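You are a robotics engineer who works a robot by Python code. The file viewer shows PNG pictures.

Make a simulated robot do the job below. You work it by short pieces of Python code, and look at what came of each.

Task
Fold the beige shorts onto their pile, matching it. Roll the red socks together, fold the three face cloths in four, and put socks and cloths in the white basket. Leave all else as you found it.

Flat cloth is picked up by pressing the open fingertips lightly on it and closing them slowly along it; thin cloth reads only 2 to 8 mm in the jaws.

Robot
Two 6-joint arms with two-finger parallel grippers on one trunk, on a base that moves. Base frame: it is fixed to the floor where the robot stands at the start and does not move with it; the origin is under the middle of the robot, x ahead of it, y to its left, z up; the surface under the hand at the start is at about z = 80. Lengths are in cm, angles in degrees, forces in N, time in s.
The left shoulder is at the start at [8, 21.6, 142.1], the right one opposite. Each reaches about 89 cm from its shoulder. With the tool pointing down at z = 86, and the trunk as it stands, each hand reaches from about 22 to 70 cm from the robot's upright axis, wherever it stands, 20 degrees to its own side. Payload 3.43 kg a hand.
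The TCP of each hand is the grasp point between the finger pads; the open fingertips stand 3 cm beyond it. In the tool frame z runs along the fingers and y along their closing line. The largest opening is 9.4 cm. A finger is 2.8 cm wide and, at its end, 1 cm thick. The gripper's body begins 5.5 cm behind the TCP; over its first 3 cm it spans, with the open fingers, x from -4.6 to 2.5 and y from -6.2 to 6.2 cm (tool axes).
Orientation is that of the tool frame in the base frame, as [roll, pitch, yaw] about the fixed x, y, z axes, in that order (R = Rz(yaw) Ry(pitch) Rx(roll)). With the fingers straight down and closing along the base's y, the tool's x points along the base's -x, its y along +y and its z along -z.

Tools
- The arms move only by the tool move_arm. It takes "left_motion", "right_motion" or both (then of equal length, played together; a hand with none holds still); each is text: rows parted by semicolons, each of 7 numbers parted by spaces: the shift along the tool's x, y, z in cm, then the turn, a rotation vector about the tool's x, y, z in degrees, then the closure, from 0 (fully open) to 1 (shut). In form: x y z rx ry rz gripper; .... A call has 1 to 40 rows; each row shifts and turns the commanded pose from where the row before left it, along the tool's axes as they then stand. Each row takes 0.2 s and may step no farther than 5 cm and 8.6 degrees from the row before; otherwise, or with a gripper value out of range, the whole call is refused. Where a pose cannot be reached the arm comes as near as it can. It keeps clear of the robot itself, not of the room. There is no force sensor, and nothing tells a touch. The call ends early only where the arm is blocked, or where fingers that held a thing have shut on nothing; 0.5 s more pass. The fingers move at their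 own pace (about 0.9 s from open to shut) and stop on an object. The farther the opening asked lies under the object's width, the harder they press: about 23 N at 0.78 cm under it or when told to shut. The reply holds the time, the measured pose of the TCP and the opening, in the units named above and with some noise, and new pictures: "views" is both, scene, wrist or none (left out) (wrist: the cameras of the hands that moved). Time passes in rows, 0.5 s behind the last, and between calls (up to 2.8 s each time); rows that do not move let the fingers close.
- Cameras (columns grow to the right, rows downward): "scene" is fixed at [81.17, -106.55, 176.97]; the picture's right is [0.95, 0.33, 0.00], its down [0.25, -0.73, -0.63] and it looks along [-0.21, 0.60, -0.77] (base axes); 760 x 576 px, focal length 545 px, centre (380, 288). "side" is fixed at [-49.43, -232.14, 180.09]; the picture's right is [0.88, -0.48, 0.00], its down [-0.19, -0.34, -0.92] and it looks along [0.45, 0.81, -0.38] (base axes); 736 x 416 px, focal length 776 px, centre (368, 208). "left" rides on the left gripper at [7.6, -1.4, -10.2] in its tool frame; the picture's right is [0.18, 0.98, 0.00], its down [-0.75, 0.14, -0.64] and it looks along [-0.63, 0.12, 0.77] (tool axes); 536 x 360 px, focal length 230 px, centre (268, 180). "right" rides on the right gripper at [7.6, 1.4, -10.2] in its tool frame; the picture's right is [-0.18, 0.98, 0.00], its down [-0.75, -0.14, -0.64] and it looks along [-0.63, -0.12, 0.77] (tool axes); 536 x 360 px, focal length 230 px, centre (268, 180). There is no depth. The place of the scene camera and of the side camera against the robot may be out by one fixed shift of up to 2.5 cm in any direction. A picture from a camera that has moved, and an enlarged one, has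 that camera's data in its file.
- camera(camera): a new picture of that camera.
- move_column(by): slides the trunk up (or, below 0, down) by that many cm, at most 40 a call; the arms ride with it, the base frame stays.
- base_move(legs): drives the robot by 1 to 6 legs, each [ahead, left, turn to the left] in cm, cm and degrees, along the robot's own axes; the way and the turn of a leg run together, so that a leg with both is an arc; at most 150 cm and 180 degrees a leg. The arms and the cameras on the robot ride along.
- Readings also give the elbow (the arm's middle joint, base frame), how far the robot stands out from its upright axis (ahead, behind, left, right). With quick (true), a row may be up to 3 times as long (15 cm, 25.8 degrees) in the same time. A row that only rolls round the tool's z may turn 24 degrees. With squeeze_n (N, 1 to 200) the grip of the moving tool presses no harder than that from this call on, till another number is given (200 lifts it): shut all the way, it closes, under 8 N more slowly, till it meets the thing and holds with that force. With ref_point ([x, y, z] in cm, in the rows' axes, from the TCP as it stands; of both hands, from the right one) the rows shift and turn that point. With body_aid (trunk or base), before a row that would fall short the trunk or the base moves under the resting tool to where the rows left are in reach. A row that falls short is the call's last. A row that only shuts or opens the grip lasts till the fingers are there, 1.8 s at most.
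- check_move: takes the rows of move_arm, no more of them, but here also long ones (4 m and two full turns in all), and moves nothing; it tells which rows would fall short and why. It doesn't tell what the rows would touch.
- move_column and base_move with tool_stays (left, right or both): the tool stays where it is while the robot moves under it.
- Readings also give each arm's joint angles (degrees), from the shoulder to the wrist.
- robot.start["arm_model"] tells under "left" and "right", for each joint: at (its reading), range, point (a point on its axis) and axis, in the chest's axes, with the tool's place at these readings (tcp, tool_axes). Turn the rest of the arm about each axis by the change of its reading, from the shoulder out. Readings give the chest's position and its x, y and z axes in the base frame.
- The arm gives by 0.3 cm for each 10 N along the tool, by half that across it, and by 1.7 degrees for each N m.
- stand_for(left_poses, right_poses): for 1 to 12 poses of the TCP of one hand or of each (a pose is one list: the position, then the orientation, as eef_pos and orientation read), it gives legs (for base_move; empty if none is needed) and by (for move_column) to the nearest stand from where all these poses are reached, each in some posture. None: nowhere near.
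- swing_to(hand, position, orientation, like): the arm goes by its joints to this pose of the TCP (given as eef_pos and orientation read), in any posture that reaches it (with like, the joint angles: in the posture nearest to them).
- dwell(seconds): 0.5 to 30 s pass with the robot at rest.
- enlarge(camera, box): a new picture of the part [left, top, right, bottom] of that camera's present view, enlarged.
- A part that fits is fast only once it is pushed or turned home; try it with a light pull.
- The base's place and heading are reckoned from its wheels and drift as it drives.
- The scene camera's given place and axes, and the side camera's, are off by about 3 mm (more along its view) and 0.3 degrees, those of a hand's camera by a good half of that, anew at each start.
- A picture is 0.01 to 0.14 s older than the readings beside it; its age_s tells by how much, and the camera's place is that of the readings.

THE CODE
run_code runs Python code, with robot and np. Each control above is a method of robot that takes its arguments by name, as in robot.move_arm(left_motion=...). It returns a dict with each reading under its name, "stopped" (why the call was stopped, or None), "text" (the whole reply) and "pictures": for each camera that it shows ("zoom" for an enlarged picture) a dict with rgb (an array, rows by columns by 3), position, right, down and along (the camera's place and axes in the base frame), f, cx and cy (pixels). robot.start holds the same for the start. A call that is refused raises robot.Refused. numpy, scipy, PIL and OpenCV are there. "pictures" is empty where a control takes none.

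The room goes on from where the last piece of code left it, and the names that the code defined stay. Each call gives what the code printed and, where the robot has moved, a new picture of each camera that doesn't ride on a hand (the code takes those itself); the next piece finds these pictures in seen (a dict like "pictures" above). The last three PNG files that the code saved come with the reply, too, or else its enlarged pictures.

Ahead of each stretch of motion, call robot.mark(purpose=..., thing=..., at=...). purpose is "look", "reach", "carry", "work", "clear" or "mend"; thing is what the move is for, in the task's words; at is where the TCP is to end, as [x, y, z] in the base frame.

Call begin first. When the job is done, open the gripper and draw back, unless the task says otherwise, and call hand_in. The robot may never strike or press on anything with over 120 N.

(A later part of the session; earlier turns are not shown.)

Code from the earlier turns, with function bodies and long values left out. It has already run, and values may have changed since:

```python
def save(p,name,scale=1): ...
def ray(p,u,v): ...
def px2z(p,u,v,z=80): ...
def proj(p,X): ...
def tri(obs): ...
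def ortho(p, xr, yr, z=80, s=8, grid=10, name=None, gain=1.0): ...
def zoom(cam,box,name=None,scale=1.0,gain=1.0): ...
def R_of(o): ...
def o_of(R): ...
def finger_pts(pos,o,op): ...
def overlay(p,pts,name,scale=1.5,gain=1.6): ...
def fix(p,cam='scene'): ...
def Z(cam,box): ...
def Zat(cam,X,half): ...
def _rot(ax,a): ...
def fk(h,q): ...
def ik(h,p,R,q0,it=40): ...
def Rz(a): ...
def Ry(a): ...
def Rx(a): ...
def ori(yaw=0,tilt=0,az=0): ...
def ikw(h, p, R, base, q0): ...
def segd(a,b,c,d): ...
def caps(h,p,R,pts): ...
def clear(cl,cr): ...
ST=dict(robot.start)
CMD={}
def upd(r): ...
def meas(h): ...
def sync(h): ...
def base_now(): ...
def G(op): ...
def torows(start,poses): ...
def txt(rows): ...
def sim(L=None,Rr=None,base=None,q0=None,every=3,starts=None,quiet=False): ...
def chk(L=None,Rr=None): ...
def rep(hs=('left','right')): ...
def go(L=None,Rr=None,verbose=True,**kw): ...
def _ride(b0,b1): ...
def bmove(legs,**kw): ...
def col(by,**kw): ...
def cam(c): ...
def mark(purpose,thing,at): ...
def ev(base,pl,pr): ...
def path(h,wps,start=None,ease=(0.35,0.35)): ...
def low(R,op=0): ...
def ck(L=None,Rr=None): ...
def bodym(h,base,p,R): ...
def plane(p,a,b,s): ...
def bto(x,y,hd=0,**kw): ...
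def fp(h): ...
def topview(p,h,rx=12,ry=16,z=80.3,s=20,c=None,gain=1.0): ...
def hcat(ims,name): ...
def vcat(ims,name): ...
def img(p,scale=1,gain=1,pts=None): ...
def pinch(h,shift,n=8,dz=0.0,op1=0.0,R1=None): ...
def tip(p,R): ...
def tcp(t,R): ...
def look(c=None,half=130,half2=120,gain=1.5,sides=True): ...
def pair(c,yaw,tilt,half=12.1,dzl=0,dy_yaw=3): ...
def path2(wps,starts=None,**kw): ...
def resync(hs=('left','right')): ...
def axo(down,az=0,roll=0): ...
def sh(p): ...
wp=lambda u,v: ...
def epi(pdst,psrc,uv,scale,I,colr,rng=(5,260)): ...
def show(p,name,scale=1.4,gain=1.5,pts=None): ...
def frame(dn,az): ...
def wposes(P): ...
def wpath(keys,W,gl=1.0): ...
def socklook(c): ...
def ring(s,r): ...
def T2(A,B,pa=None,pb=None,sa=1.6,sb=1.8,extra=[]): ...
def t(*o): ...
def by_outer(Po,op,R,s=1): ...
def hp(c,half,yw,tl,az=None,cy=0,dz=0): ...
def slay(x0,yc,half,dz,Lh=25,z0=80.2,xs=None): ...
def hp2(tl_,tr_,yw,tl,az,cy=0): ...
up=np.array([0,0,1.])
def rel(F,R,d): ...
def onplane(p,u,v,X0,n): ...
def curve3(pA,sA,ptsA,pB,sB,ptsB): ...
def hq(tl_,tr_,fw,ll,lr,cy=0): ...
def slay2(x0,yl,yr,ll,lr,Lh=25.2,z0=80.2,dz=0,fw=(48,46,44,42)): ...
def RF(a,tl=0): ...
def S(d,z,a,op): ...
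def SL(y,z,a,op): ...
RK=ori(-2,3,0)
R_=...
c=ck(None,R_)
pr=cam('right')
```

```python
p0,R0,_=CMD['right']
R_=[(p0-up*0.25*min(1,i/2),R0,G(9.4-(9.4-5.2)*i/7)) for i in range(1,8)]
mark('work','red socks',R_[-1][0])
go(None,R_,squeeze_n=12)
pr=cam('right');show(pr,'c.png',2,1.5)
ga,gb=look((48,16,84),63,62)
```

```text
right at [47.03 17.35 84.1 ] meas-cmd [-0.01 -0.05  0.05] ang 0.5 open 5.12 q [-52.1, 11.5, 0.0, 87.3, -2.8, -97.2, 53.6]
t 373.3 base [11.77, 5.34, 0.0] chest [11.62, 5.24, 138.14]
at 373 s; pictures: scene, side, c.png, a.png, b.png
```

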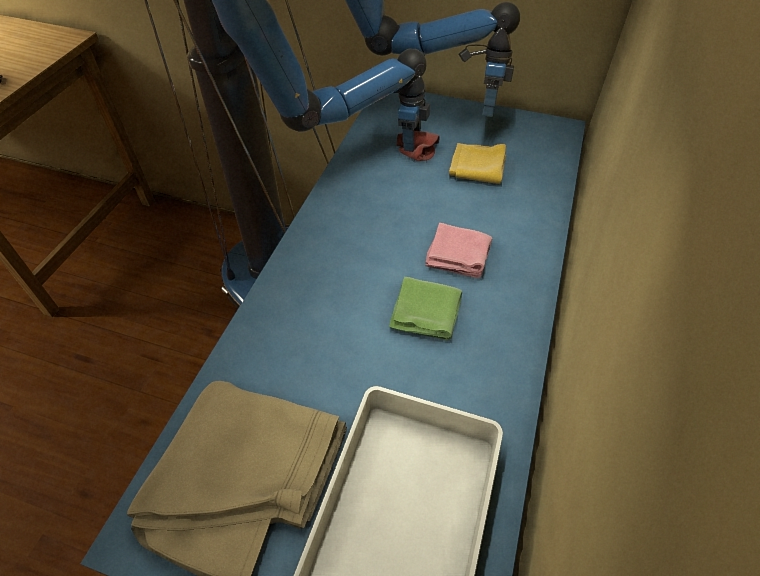

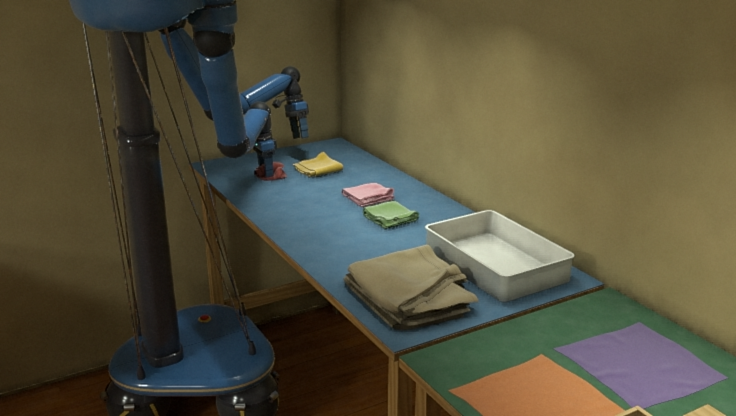

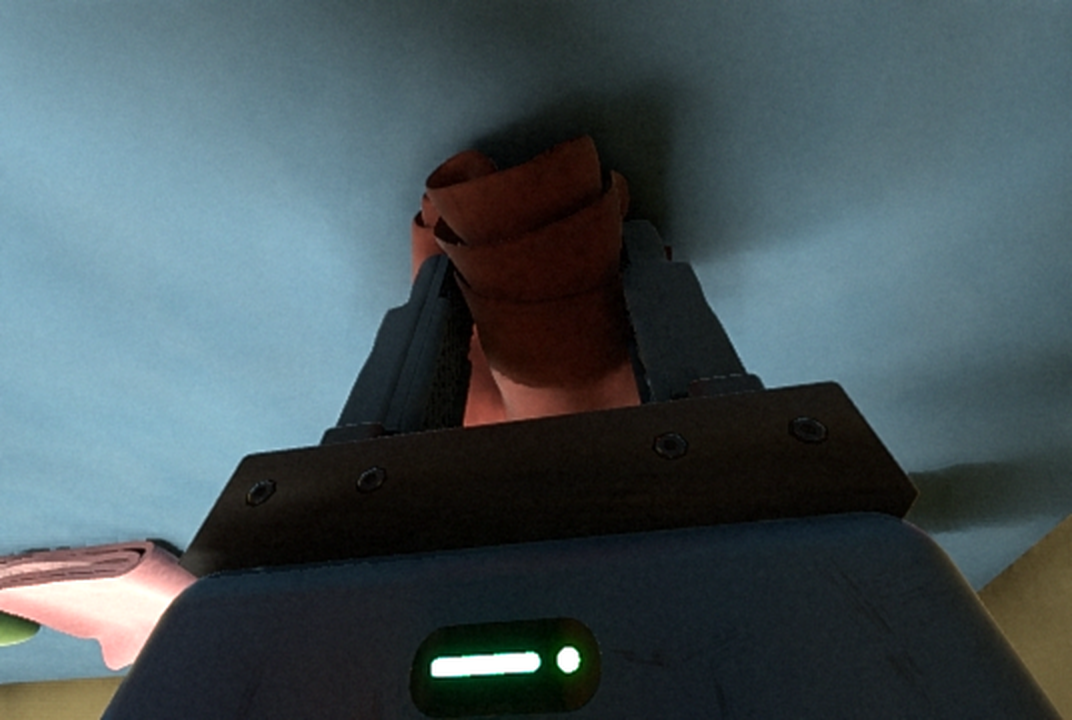

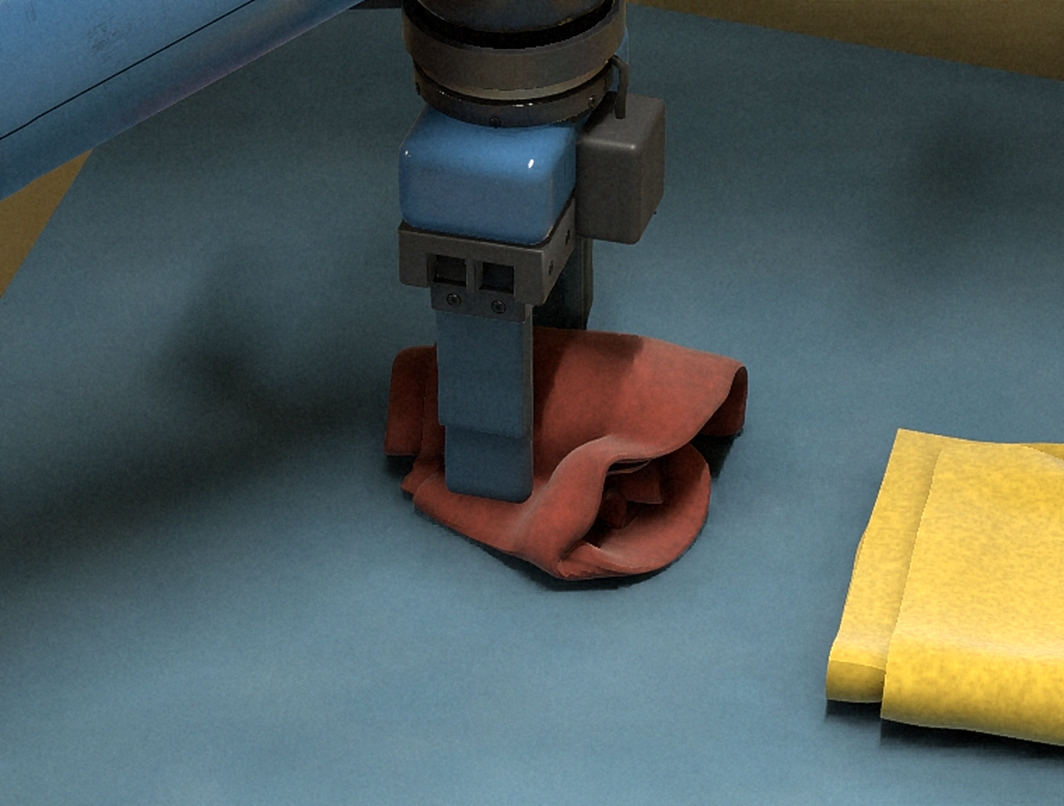

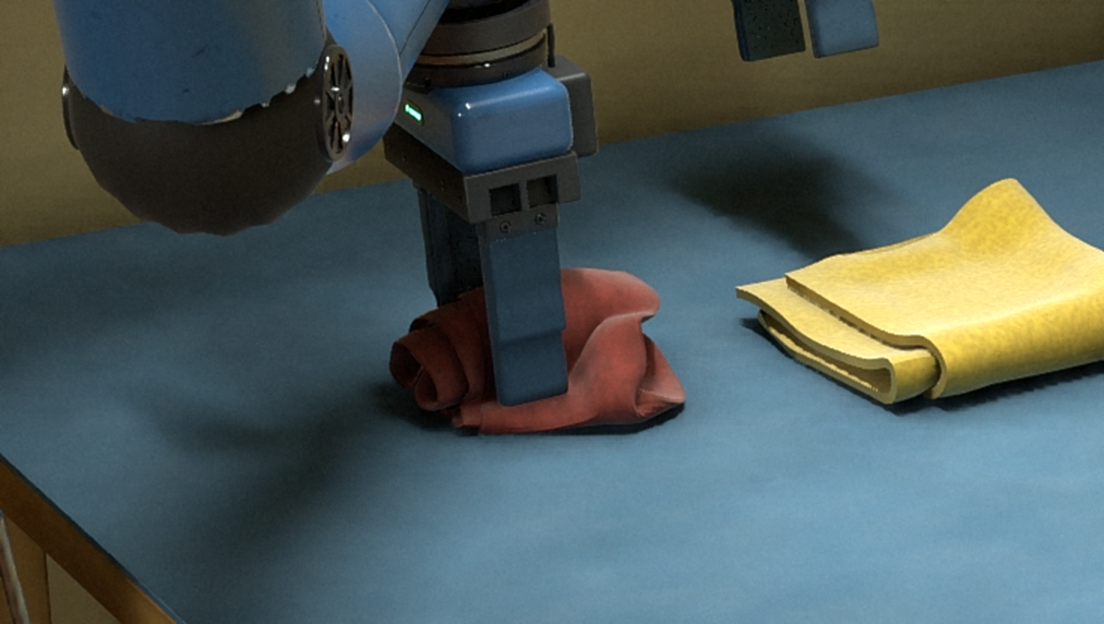

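```python
import inspect
ga,gb=look((47,17,83),63,62)
pr=cam('right');show(pr,'c.png',1.6,1.3)
print({k:v for k,v in ST.items() if k not in('text','pictures')})
```

```text
{'stopped': None, 'time': 373.3, 'left_eef_pos': [65.78, 27.57, 92.14], 'left_orientation': [-164.1, 0.0, -175.5], 'left_opening': 5.56, 'left_joint angles': [7.8, 18.4, 0.0, 90.7, 16.9, -109.3, 2.2], 'left_elbow': [34.4, 28.9, 104.9], 'right_eef_pos': [47.03, 17.35, 84.1], 'right_orientation': [-179.7, 3.2, 178.2], 'right_opening': 5.12, 'right_joint angles': [-52.1, 11.5, 0.0, 87.3, -2.8, -97.2, 53.6], 'right_elbow': [26.3, -7.7, 103.4], 'trunk travel left (down, up)': [-71.3, 12.7], 'robot x, y, heading': [11.77, 5.34, 0.0], 'stands out': [59.0, 40.0, 37.0, 33.0], 'chest position': [11.62, 5.24, 138.14], 'chest axes': [[1.0, 0.0014, 0.0], [-0.0014, 1.0, 0.0], [0.0, 0.0, 1.0]], 'arm_model': {'left': {'at': [3.52, 19.71, 0.0, 95.15, 0.01, -114.88, -3.51], 'range': [[-107.0, 107.0], [-66.0, 124.0], [0.0, 0.0], [2.0, 147.0], [-164.0, 164.0], [-115.0, 115.0], [-172.0, 172.0]], 'point': [[7.96, 21.56, 10.21], [7.97, 21.56, 0.02], [11.63, 21.79, -10.21], [23.65, 22.52, -32.84], [34.41, 23.19, -31.93], [53.96, 24.39, -22.85], [53.96, 24.39, -29.85]], 'axis': [[-0.0002, 0.0, 1.0], [0.0613, -0.9981, 0.0], [0.0, 0.0, 0.0], [0.0613, -0.9981, 0.0], [-0.9055, -0.0556, -0.4206], [0.0612, -0.9981, 0.0002], [0.0001, 0.0002, 1.0]], 'slides': [False, False, False, False, False, False, False], 'tcp': [53.96, 24.38, -43.35], 'tool_axes': [[-1.0, -0.0001, 0.0001], [-0.0001, 1.0, -0.0002], [-0.0001, -0.0002, -1.0]]}, 'right': {'at': [-5.6, 11.39, 0.0, 93.38, 0.19, -104.81, 5.86], 'range': [[-107.0, 107.0], [-66.0, 124.0], [0.0, 0.0], [2.0, 147.0], [-164.0, 164.0], [-115.0, 115.0], [-172.0, 172.0]], 'point': [[7.96, -21.57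, 10.21], [7.97, -21.57, 0.02], [10.11, -21.36, -10.64], [18.71, -20.51, -34.77], [29.43, -19.46, -35.76], [50.21, -17.42, -30.25], [50.2, -17.4, -37.25]], 'axis': [[0.0002, 0.0, -1.0], [0.0976, -0.9952, 0.0], [0.0, 0.0, 0.0], [0.0976, -0.9952, 0.0], [0.9623, 0.0944, 0.2552], [0.0984, -0.9951, -0.0032], [-0.0008, 0.0031, -1.0]], 'slides': [False, False, False, False, False, False, False], 'tcp': [50.19, -17.36, -50.75], 'tool_axes': [[-1.0, 0.0037, 0.0008], [0.0037, 1.0, 0.0031], [-0.0008, 0.0031, -1.0]]}}, "left joints allow a turn about the tool's z of": [170.0, -170.0], "right joints allow a turn about the tool's z of": [110.0, -220.0]}
at 373 s; pictures: a.png, b.png, c.png
```

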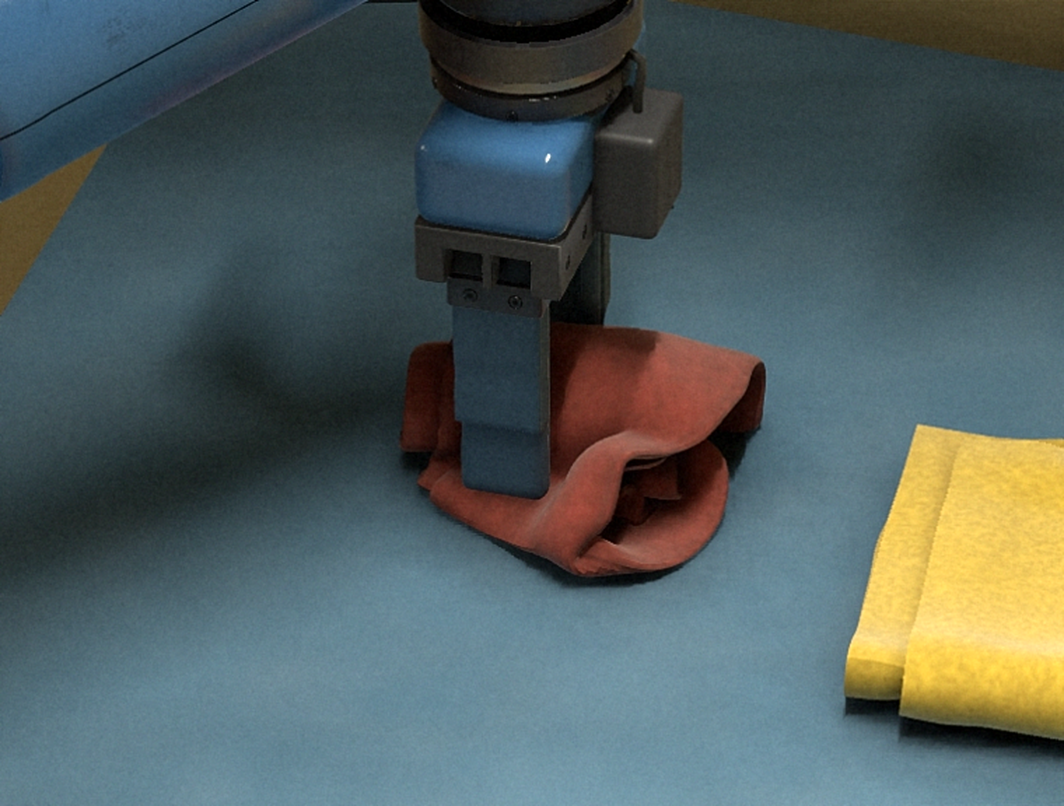

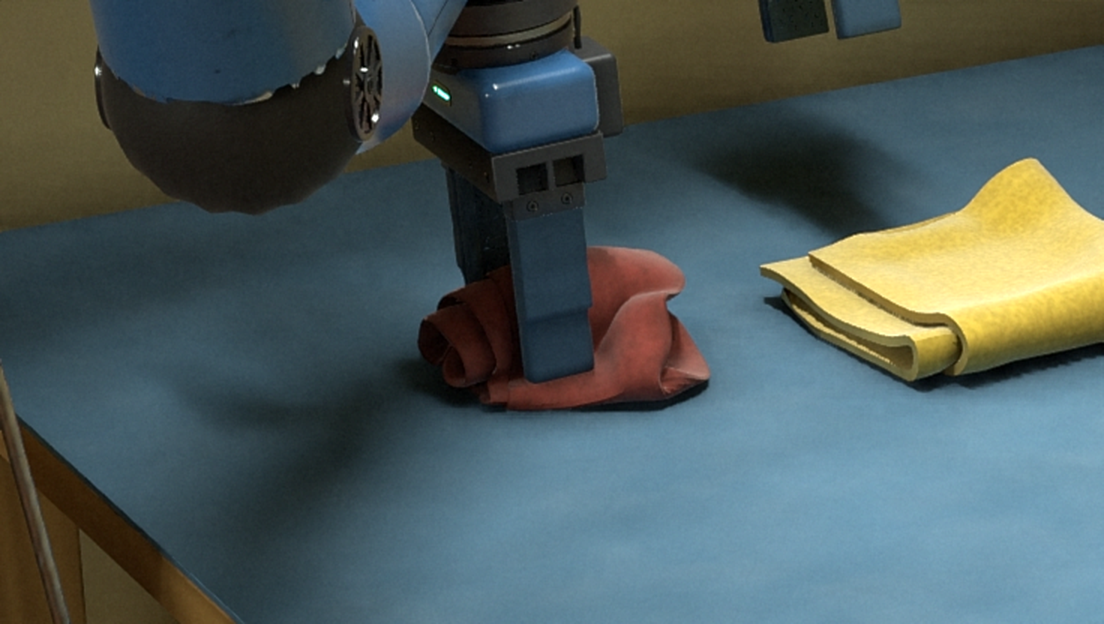

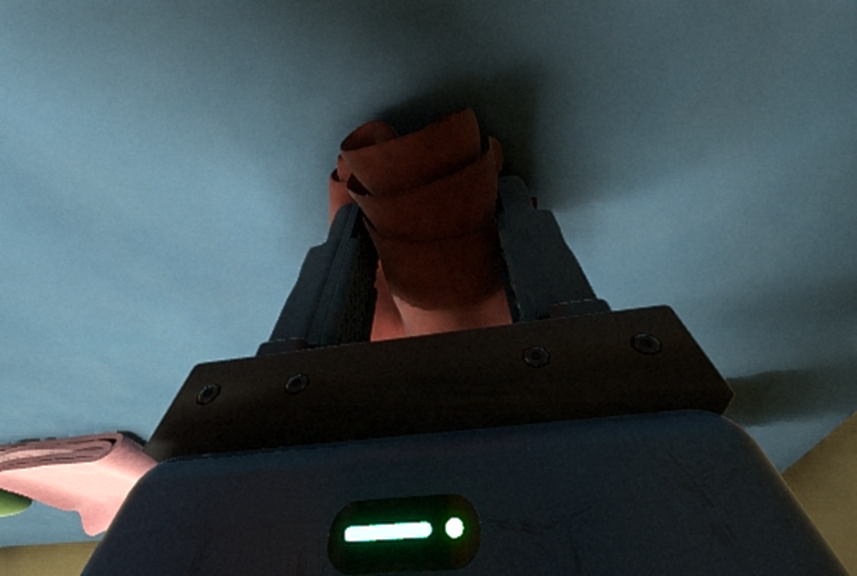

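```python
mark('reach','red socks',[47.0,17.4,84.2])
p,R,g=CMD['right']
Rr=[(p+np.array([0,0,0.05*i]),R,g+(G(2.8)-g)*i/4) for i in range(1,5)]
r=go(None,Rr)
ga,gb=look((47,17,83),63,62)
pr=cam('right');show(pr,'c.png',1.6,1.3)
```

```text
right at [47.04 17.34 84.26] meas-cmd [-0.   -0.06  0.01] ang 0.1 open 2.95 q [-51.9, 11.4, 0.0, 87.7, -2.4, -97.3, 53.5]
t 375.1 base [11.77, 5.34, 0.0] chest [11.63, 5.25, 138.14]
at 377 s; pictures: scene, side, a.png, b.png, c.png
```

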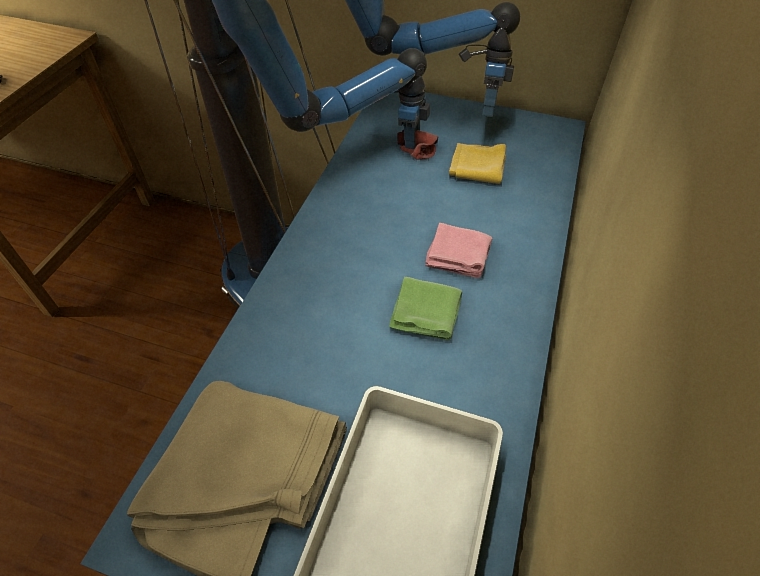

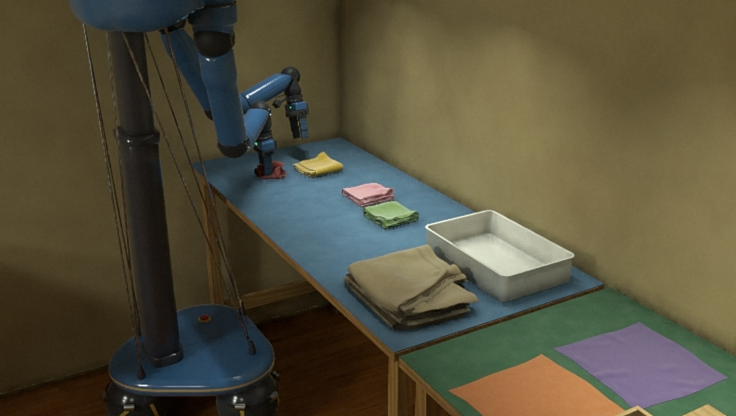

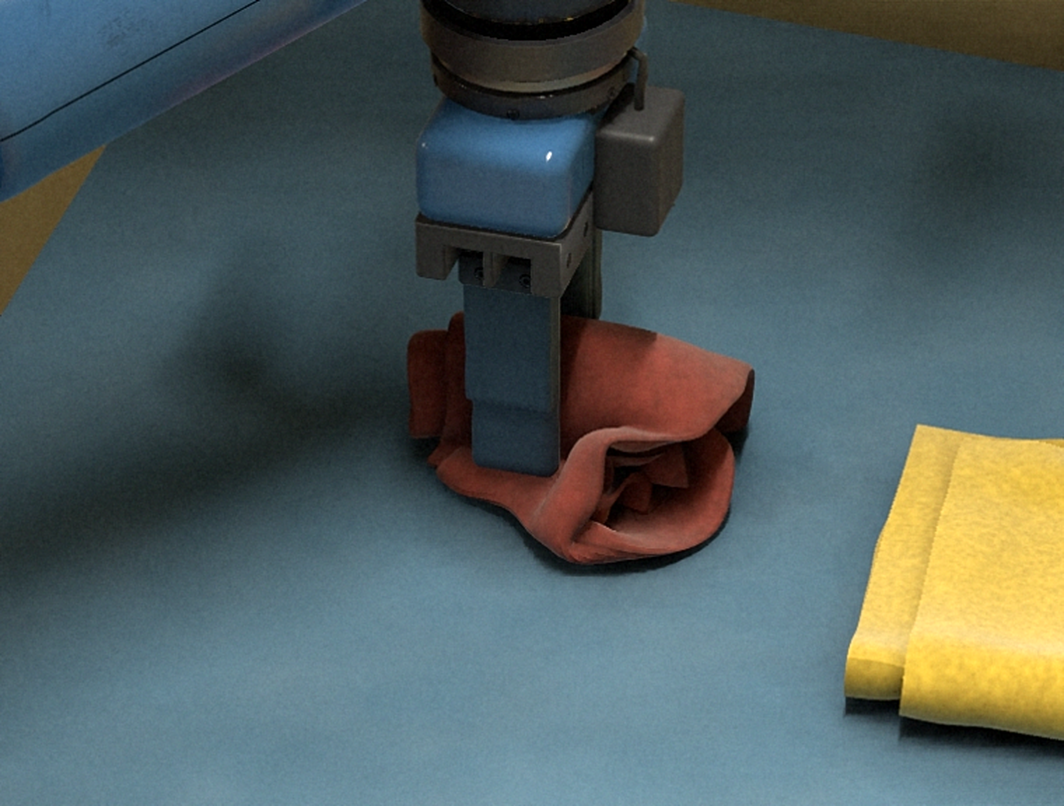

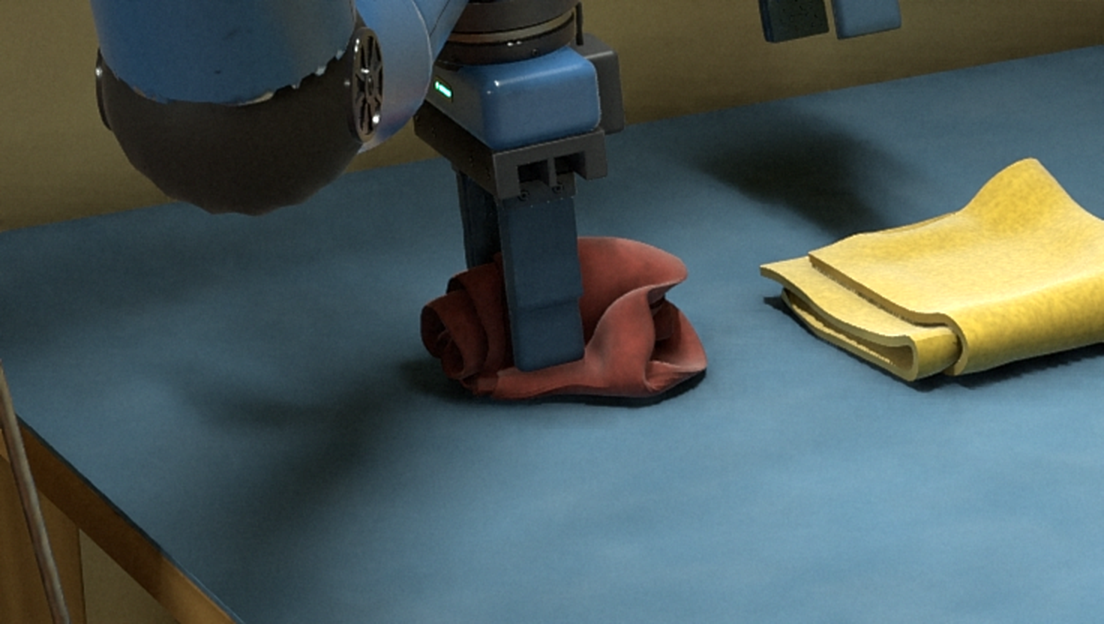

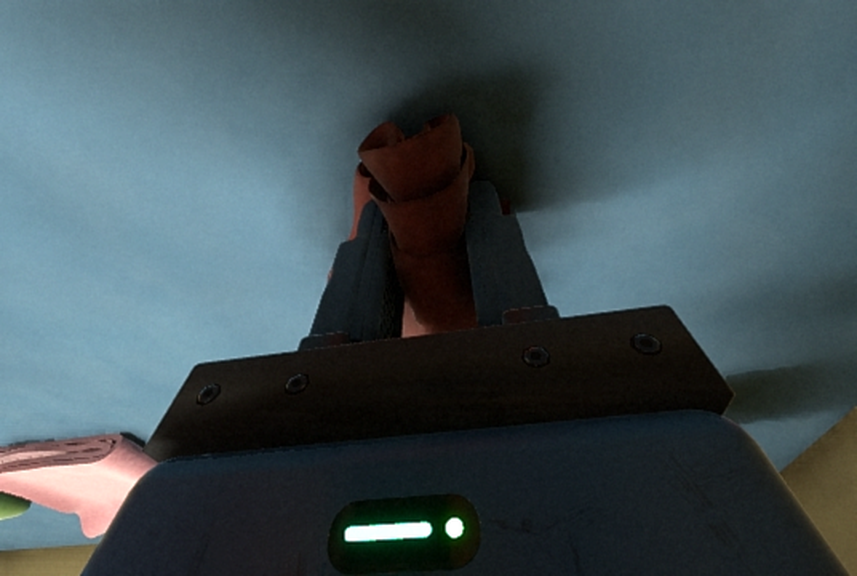

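```python
mark('carry','red socks',[47.0,17.0,87.5])
p,R,g=CMD['right']
g1=G(1.4)
Rr=[(p,R,g+(g1-g)*i/3) for i in range(1,4)]+[(p+np.array([0,0,0.1]),R,g1)]
Rr+=path('right',[(p+np.array([0,-0.3,3.3]),R,g1,4)],start=Rr[-1])
r=go(None,Rr)
ga,gb=look((47,17,85),63,62)
pr=cam('right');show(pr,'c.png',1.6,1.3)
```

```text
right at [47.03 17.05 87.52] meas-cmd [-0.01 -0.05 -0.03] ang 0.1 open 2.52 q [-51.7, 11.5, 0.0, 93.5, -2.5, -103.2, 53.2]
t 379.4 base [11.77, 5.34, 0.0] chest [11.65, 5.26, 138.14]
at 381 s; pictures: scene, side, a.png, b.png, c.png
```

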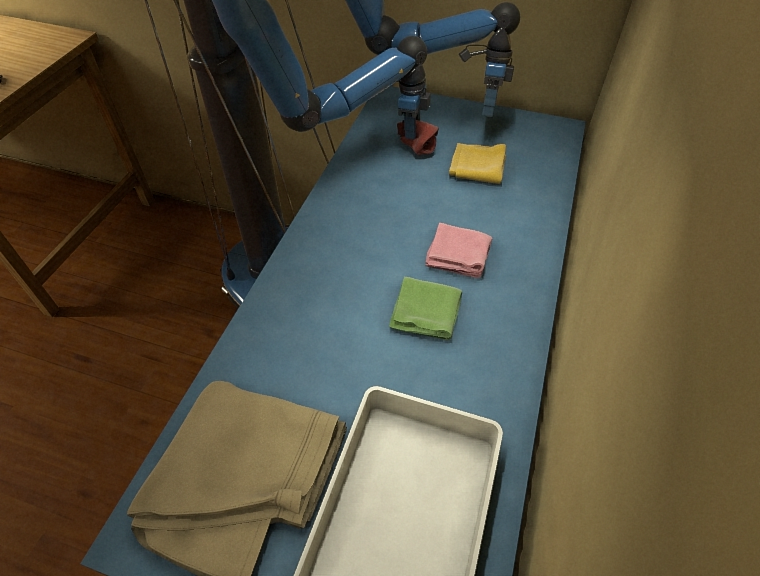

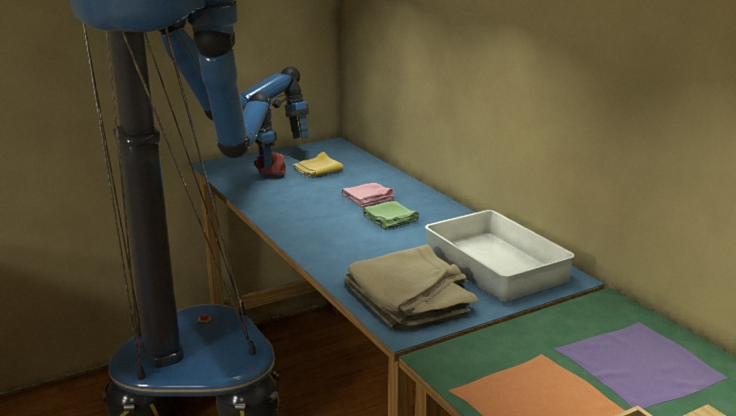

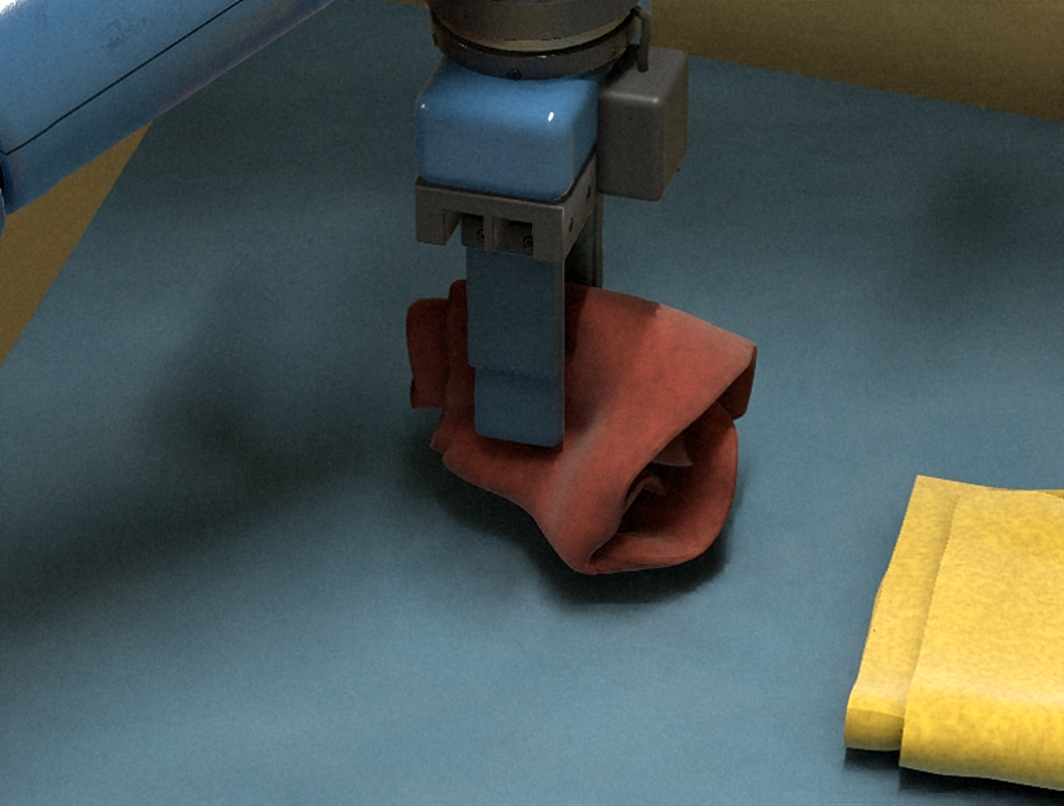

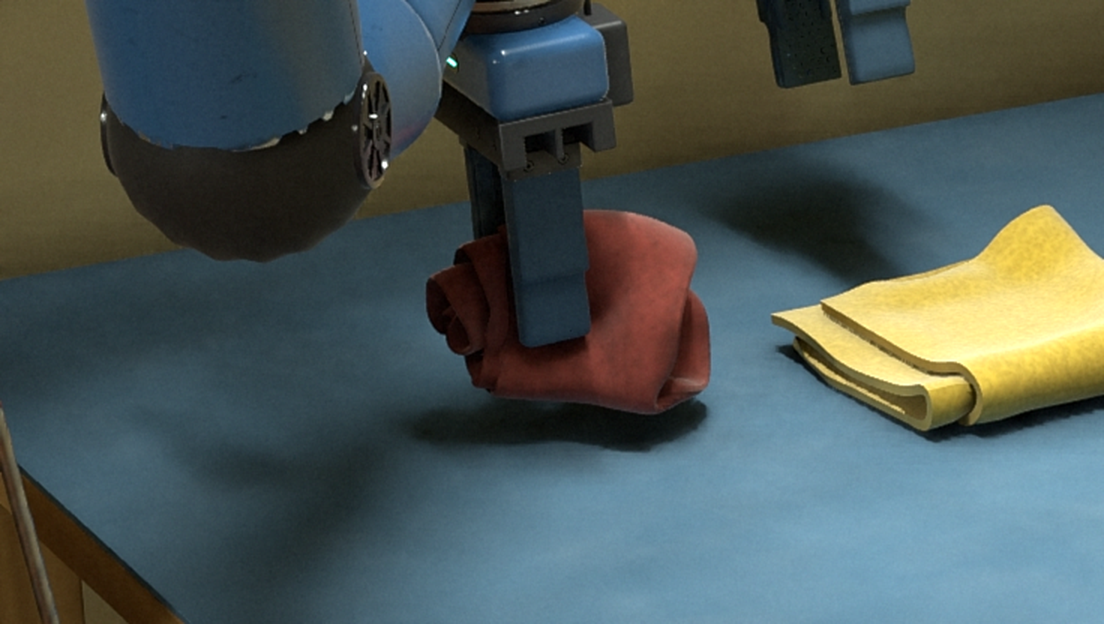

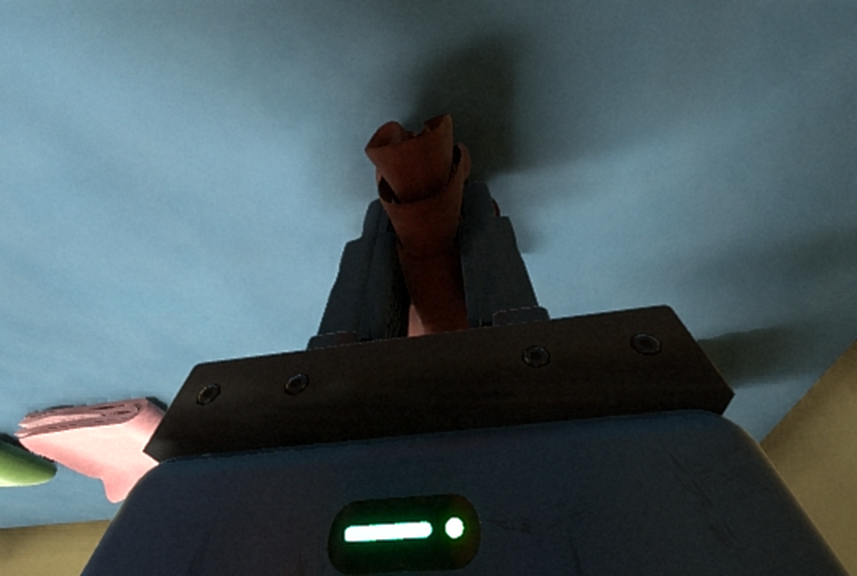

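```python
import types,dis
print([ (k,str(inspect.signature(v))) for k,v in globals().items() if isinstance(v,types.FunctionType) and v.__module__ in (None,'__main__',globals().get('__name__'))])
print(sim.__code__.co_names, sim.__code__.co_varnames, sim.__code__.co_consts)
print(base_now())
```

```text
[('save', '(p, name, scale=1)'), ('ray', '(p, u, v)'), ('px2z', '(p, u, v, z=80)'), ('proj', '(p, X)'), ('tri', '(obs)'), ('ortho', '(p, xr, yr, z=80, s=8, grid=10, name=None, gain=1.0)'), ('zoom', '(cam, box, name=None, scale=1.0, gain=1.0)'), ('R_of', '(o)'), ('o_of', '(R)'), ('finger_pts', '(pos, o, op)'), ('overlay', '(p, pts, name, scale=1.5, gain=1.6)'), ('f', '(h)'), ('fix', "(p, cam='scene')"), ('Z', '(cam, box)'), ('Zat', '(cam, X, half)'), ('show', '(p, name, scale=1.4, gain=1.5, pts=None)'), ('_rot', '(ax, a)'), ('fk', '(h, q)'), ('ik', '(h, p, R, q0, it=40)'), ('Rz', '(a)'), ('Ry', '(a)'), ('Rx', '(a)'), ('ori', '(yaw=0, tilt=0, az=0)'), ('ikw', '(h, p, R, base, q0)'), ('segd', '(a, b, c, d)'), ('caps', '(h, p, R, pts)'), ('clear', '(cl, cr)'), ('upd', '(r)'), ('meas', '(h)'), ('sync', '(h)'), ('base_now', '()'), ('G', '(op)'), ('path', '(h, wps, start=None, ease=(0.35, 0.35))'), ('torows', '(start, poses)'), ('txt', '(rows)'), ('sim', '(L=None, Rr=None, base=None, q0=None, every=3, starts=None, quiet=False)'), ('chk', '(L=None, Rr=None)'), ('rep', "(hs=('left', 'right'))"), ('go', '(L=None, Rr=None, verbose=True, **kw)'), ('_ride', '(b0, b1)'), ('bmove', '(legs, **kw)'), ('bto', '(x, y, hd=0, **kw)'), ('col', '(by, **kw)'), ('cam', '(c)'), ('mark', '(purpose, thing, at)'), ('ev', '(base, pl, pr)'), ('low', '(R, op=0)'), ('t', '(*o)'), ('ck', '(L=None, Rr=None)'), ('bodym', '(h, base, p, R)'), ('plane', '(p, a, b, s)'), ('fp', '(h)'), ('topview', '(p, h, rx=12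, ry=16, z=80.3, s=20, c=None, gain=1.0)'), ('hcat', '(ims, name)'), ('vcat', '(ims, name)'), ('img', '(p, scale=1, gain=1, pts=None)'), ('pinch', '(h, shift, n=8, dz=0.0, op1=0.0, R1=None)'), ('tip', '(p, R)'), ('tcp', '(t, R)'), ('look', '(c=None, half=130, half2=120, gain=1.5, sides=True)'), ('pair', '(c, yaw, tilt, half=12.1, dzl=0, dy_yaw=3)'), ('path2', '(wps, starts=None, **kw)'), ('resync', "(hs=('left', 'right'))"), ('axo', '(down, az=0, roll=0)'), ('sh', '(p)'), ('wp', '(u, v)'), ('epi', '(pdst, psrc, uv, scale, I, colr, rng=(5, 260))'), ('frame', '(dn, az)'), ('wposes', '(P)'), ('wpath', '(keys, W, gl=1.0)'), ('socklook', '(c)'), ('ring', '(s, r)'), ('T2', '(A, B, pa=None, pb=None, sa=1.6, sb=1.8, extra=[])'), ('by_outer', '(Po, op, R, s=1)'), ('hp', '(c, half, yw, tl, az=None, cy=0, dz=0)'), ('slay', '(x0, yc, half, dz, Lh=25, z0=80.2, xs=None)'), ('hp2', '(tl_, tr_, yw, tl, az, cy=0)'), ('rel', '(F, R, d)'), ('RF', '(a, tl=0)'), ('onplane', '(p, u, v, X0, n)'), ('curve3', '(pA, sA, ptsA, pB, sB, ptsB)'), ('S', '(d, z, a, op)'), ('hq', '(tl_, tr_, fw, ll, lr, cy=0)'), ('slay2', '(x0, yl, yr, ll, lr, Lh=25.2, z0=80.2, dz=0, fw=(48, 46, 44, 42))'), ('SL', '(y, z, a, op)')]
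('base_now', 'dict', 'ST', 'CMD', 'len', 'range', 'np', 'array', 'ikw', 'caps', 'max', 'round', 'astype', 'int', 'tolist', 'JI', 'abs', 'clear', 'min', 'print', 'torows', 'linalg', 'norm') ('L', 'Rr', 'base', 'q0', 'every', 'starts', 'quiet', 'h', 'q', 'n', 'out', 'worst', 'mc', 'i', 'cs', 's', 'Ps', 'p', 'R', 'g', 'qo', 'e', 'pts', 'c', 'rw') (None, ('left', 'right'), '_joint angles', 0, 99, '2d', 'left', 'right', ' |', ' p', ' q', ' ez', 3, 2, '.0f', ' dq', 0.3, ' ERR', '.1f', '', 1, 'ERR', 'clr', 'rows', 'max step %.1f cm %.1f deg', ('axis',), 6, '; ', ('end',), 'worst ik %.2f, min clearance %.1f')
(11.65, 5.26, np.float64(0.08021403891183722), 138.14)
at 381 s; pictures: none, as the robot has not moved
```

```python
def RL(lean,ft=0,yaw=0):
    """lean>0: wrist toward -y (tool points +y); ft>0: tool points forward"""
    return Rz(yaw)@Rx(lean)@ori(0,ft,0)
print(RL(20,10)[:,2])
def wd(h,T,R,b):
    s=np.array([b[0]+7.97,b[1]+(21.56 if h=='left' else -21.56),b[3]])
    return np.linalg.norm(np.array(T)-23.5*R[:,2]-s)
keys={'Y1':('left',(71.5,-64.5,95),RL(20,10)),'Y2':('left',(71.5,-77,81),RL(28,8)),'P0':('left',(68.7,-13,80.5),RL(-22,5,2.7)),
'P1':('left',(71.5,-97,96),RL(-25,12)),'P2':('left',(71.5,-86,84),RL(-25,8)),'G0':('left',(66.5,-33,80.5),RL(-22,0,3.5)),'G2':('left',(71.5,-86,81),RL(-25,8)),
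'S':('right',(80.5,-81,83),RL(-15,15))}
for b in [(12.3,-69,0,138),(12.3,-69,0,132),(12.3,-69,0,128),(12.3,-67,0,128),(12.3,-69,0,125),(12.3,-78,0,132)]:
    s=''
    for k,(h,T,R) in keys.items():
        q0=ST[h+'_joint angles']
        q,e,pts=ikw(h,tcp(T,R),R,b,np.array(q0,float))
        s+=f" {k}:{wd(h,T,R,b):.1f}/e{e:.1f}/w{q[5]:.0f}"
    print(b,s)
```

```text
[ 0.17364818  0.33682409 -0.92541658]
(12.3, -69, 0, 138)  Y1:57.4/e0.0/w-109 Y2:72.6/e4.9/w-74 P0:72.5/e4.6/w-83 P1:64.7/e0.0/w-72 P2:64.9/e0.0/w-67 G0:62.5/e0.0/w-96 G2:66.4/e0.0/w-60 S:65.3/e0.0/w-75
(12.3, -69, 0, 132)  Y1:55.5/e1.5/w-115 Y2:69.8/e1.8/w-79 P0:69.7/e1.7/w-88 P1:63.0/e0.0/w-82 P2:62.0/e0.0/w-78 G0:59.2/e0.0/w-107 G2:63.4/e0.0/w-72 S:62.5/e0.0/w-86
(12.3, -69, 0, 128)  Y1:54.5/e5.2/w-115 Y2:68.1/e0.0/w-92 P0:68.1/e0.0/w-91 P1:62.1/e0.0/w-87 P2:60.4/e0.0/w-84 G0:57.3/e0.0/w-113 G2:61.6/e0.0/w-79 S:60.8/e0.0/w-92
(12.3, -67, 0, 128)  Y1:55.5/e4.8/w-115 Y2:69.3/e1.3/w-82 P0:66.8/e0.0/w-97 P1:63.4/e0.0/w-84 P2:61.4/e0.0/w-82 G0:56.6/e0.0/w-113 G2:62.6/e0.0/w-77 S:60.4/e0.0/w-93
(12.3, -69, 0, 125)  Y1:54.0/e7.9/w-115 Y2:67.0/e0.0/w-100 P0:67.0/e0.0/w-99 P1:61.7/e0.0/w-91 P2:59.3/e0.0/w-89 G0:56.1/e1.8/w-115 G2:60.4/e0.0/w-84 S:59.8/e0.0/w-97
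(12.3, -78, 0, 132)  Y1:52.1/e1.8/w-115 Y2:65.0/e0.0/w-96 P0:75.6/e7.9/w-91 P1:57.7/e0.0/w-92 P2:58.4/e0.0/w-85 G0:63.3/e0.0/w-104 G2:59.9/e0.0/w-81 S:65.3/e0.0/w-83
at 381 s; pictures: none, as the robot has not moved
```

```python
p,R,g=CMD['right']
RC=ori(0,12,0)
Rr=path('right',[(np.array([48.5,8,93.]),ori(-2,7,0),g,5),(np.array([60,-21,99.]),RC,g,11)])
RY0=RL(15,0,4.6)
OPY=5.2
pl,Rl,gl=CMD['left']
Po=np.array([67.3,7.6,80.2])
pY,_,gY=by_outer(Po,OPY,RY0,1)
print(pY,RY0[:,1],tip(pY,RY0))
L=[(pl,Rl,gl)]*5+path('left',[(pY+np.array([0,0.5,7.5]),RY0,gY,11)])
sim(L,Rr,every=2)
print(ck(L,Rr))
```

```text
[67.16085888  9.32936153 83.770707  ] [-0.07746621  0.96281446  0.25881905] [67.09858785 10.1033176  80.87292952]
 0 |l p[66, 28, 92] q[8, 18, 91, 17, -109, 2] ez105 dq0 |r p[47, 16, 88] q[-51, 10, 96, -3, -104, 52] ez103 dq3 clr4
 2 |l p[66, 28, 92] q[8, 18, 91, 17, -109, 2] ez105 dq0 |r p[48, 12, 91] q[-48, 7, 105, -4, -108, 48] ez103 dq5 clr7
 4 |l p[66, 28, 92] q[8, 18, 91, 17, -109, 2] ez105 dq0 |r p[48, 8, 93] q[-43, 3, 114, -5, -112, 43] ez102 dq4 clr11
 6 |l p[66, 25, 92] q[3, 18, 92, 11, -109, 5] ez105 dq3 |r p[50, 3, 94] q[-35, 1, 119, -5, -114, 34] ez102 dq5 clr14
 8 |l p[66, 22, 92] q[-4, 19, 90, 5, -109, 10] ez105 dq4 |r p[52, -3, 96] q[-24, 0, 123, -4, -115, 23] ez102 dq6 clr16
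10 |l p[67, 18, 92] q[-12, 21, 87, -1, -109, 16] ez106 dq4 |r p[55, -10, 97] q[-12, 1, 124, -2, -115, 11] ez102 dq6 ERR0.4 clr16
11 |l p[67, 16, 92] q[-15, 23, 84, -4, -108, 18] ez106 dq3 |r p[56, -13, 98] q[-6, 3, 123, -1, -115, 6] ez102 dq6 ERR0.6 clr17
12 |l p[67, 14, 91] q[-18, 24, 81, -6, -108, 21] ez107 dq3 |r p[58, -15, 98] q[-1, 4, 122, 0, -115, 2] ez102 dq5 ERR0.6 clr17
13 |l p[67, 12, 91] q[-21, 26, 78, -9, -108, 23] ez107 dq3 |r p[59, -18, 98] q[3, 6, 121, 1, -115, -2] ez103 dq4 ERR0.5 clr17
14 |l p[67, 11, 91] q[-23, 28, 75, -11, -108, 25] ez108 dq3 |r p[59, -20, 99] q[6, 7, 120, 1, -115, -5] ez103 dq3 ERR0.4 clr16
15 |l p[67, 10, 91] q[-25, 29, 72, -14, -108, 26] ez108 dq3 |r p[60, -21, 99] q[8, 8, 119, 2, -115, -7] ez103 dq2 clr16
left rows 16 max step 2.1 cm 2.8 deg; right rows 16 max step 3.6 cm 0.8 deg; worst ik 0.60, min clearance 4.0
every row is in reach
at 381 s; pictures: scene, side
```

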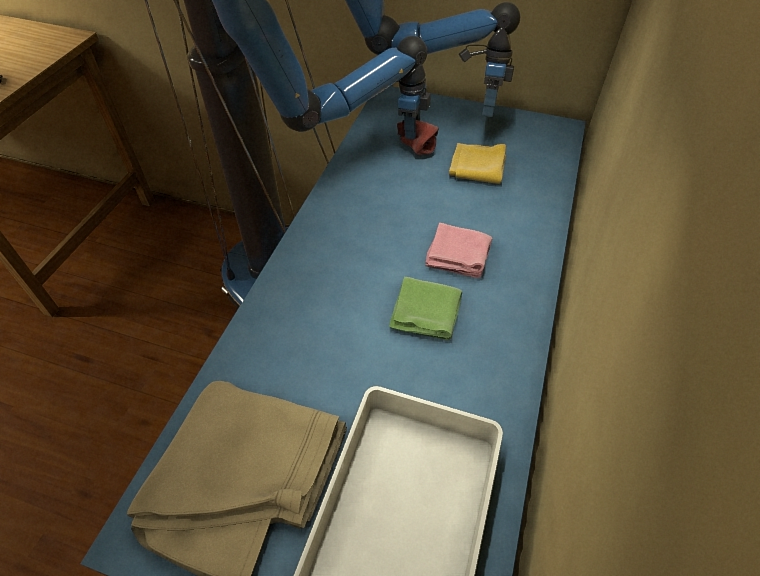

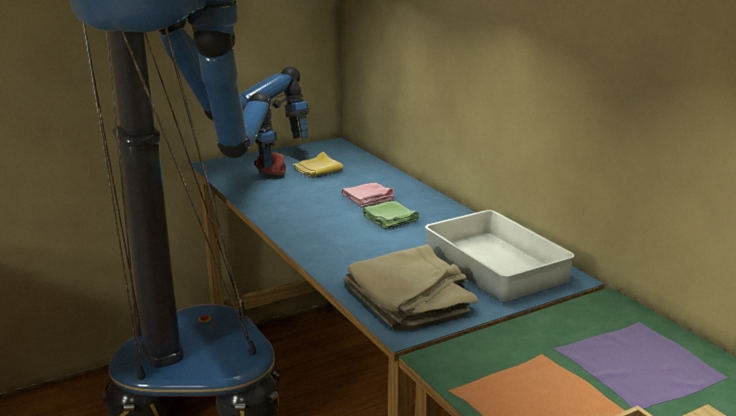

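```python
RC=ori(0,28,0)
Rr=path('right',[(np.array([49.5,8,93.]),ori(-2,11,0),g,5),(np.array([66,-22,103.]),RC,g,11)])
sim(L,Rr,every=5)
c=ck(L,Rr);print(c)
if 'every row' in c:
    mark('carry','red socks',[66,-22,103])
    r=go(L,Rr)
    pl_=cam('left');show(pl_,'c.png',1.7,1.2)
    ga,gb=look((66,5,86),110,100)
```

```text
0 |l p[66, 28, 92] q[8, 18, 91, 17, -109, 2] ez105 dq0 |r p[47, 16, 88] q[-51, 10, 96, -4, -104, 52] ez103 dq3 clr4
 5 |l p[66, 27, 92] q[6, 18, 91, 14, -109, 4] ez105 dq3 |r p[50, 6, 94] q[-40, 1, 117, -8, -109, 38] ez102 dq4 clr13
10 |l p[67, 18, 92] q[-12, 21, 87, -1, -109, 16] ez106 dq4 |r p[59, -10, 99] q[-11, 3, 125, -4, -108, 10] ez102 dq6 clr17
15 |l p[67, 10, 91] q[-25, 29, 72, -14, -108, 26] ez108 dq3 |r p[66, -22, 103] q[9, 11, 119, 4, -103, -7] ez103 dq2 clr15
left rows 16 max step 2.1 cm 2.8 deg; right rows 16 max step 4.0 cm 1.6 deg; worst ik 0.00, min clearance 4.0
every row is in reach
left at [67.3   9.73 91.16] meas-cmd [ 0.14 -0.1  -0.11] ang 0.3 open 5.26 q [-24.9, 29.6, 0.0, 71.6, -13.5, -108.1, 26.0]
right at [ 66.03 -22.   102.99] meas-cmd [ 0.03 -0.   -0.01] ang 0.1 open 2.51 q [8.9, 11.0, 0.0, 119.5, 4.2, -102.7, -6.8]
t 385.4 base [11.76, 5.34, 0.0] chest [11.67, 5.2, 138.14]
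at 386 s; pictures: scene, side, c.png, a.png, b.png
```

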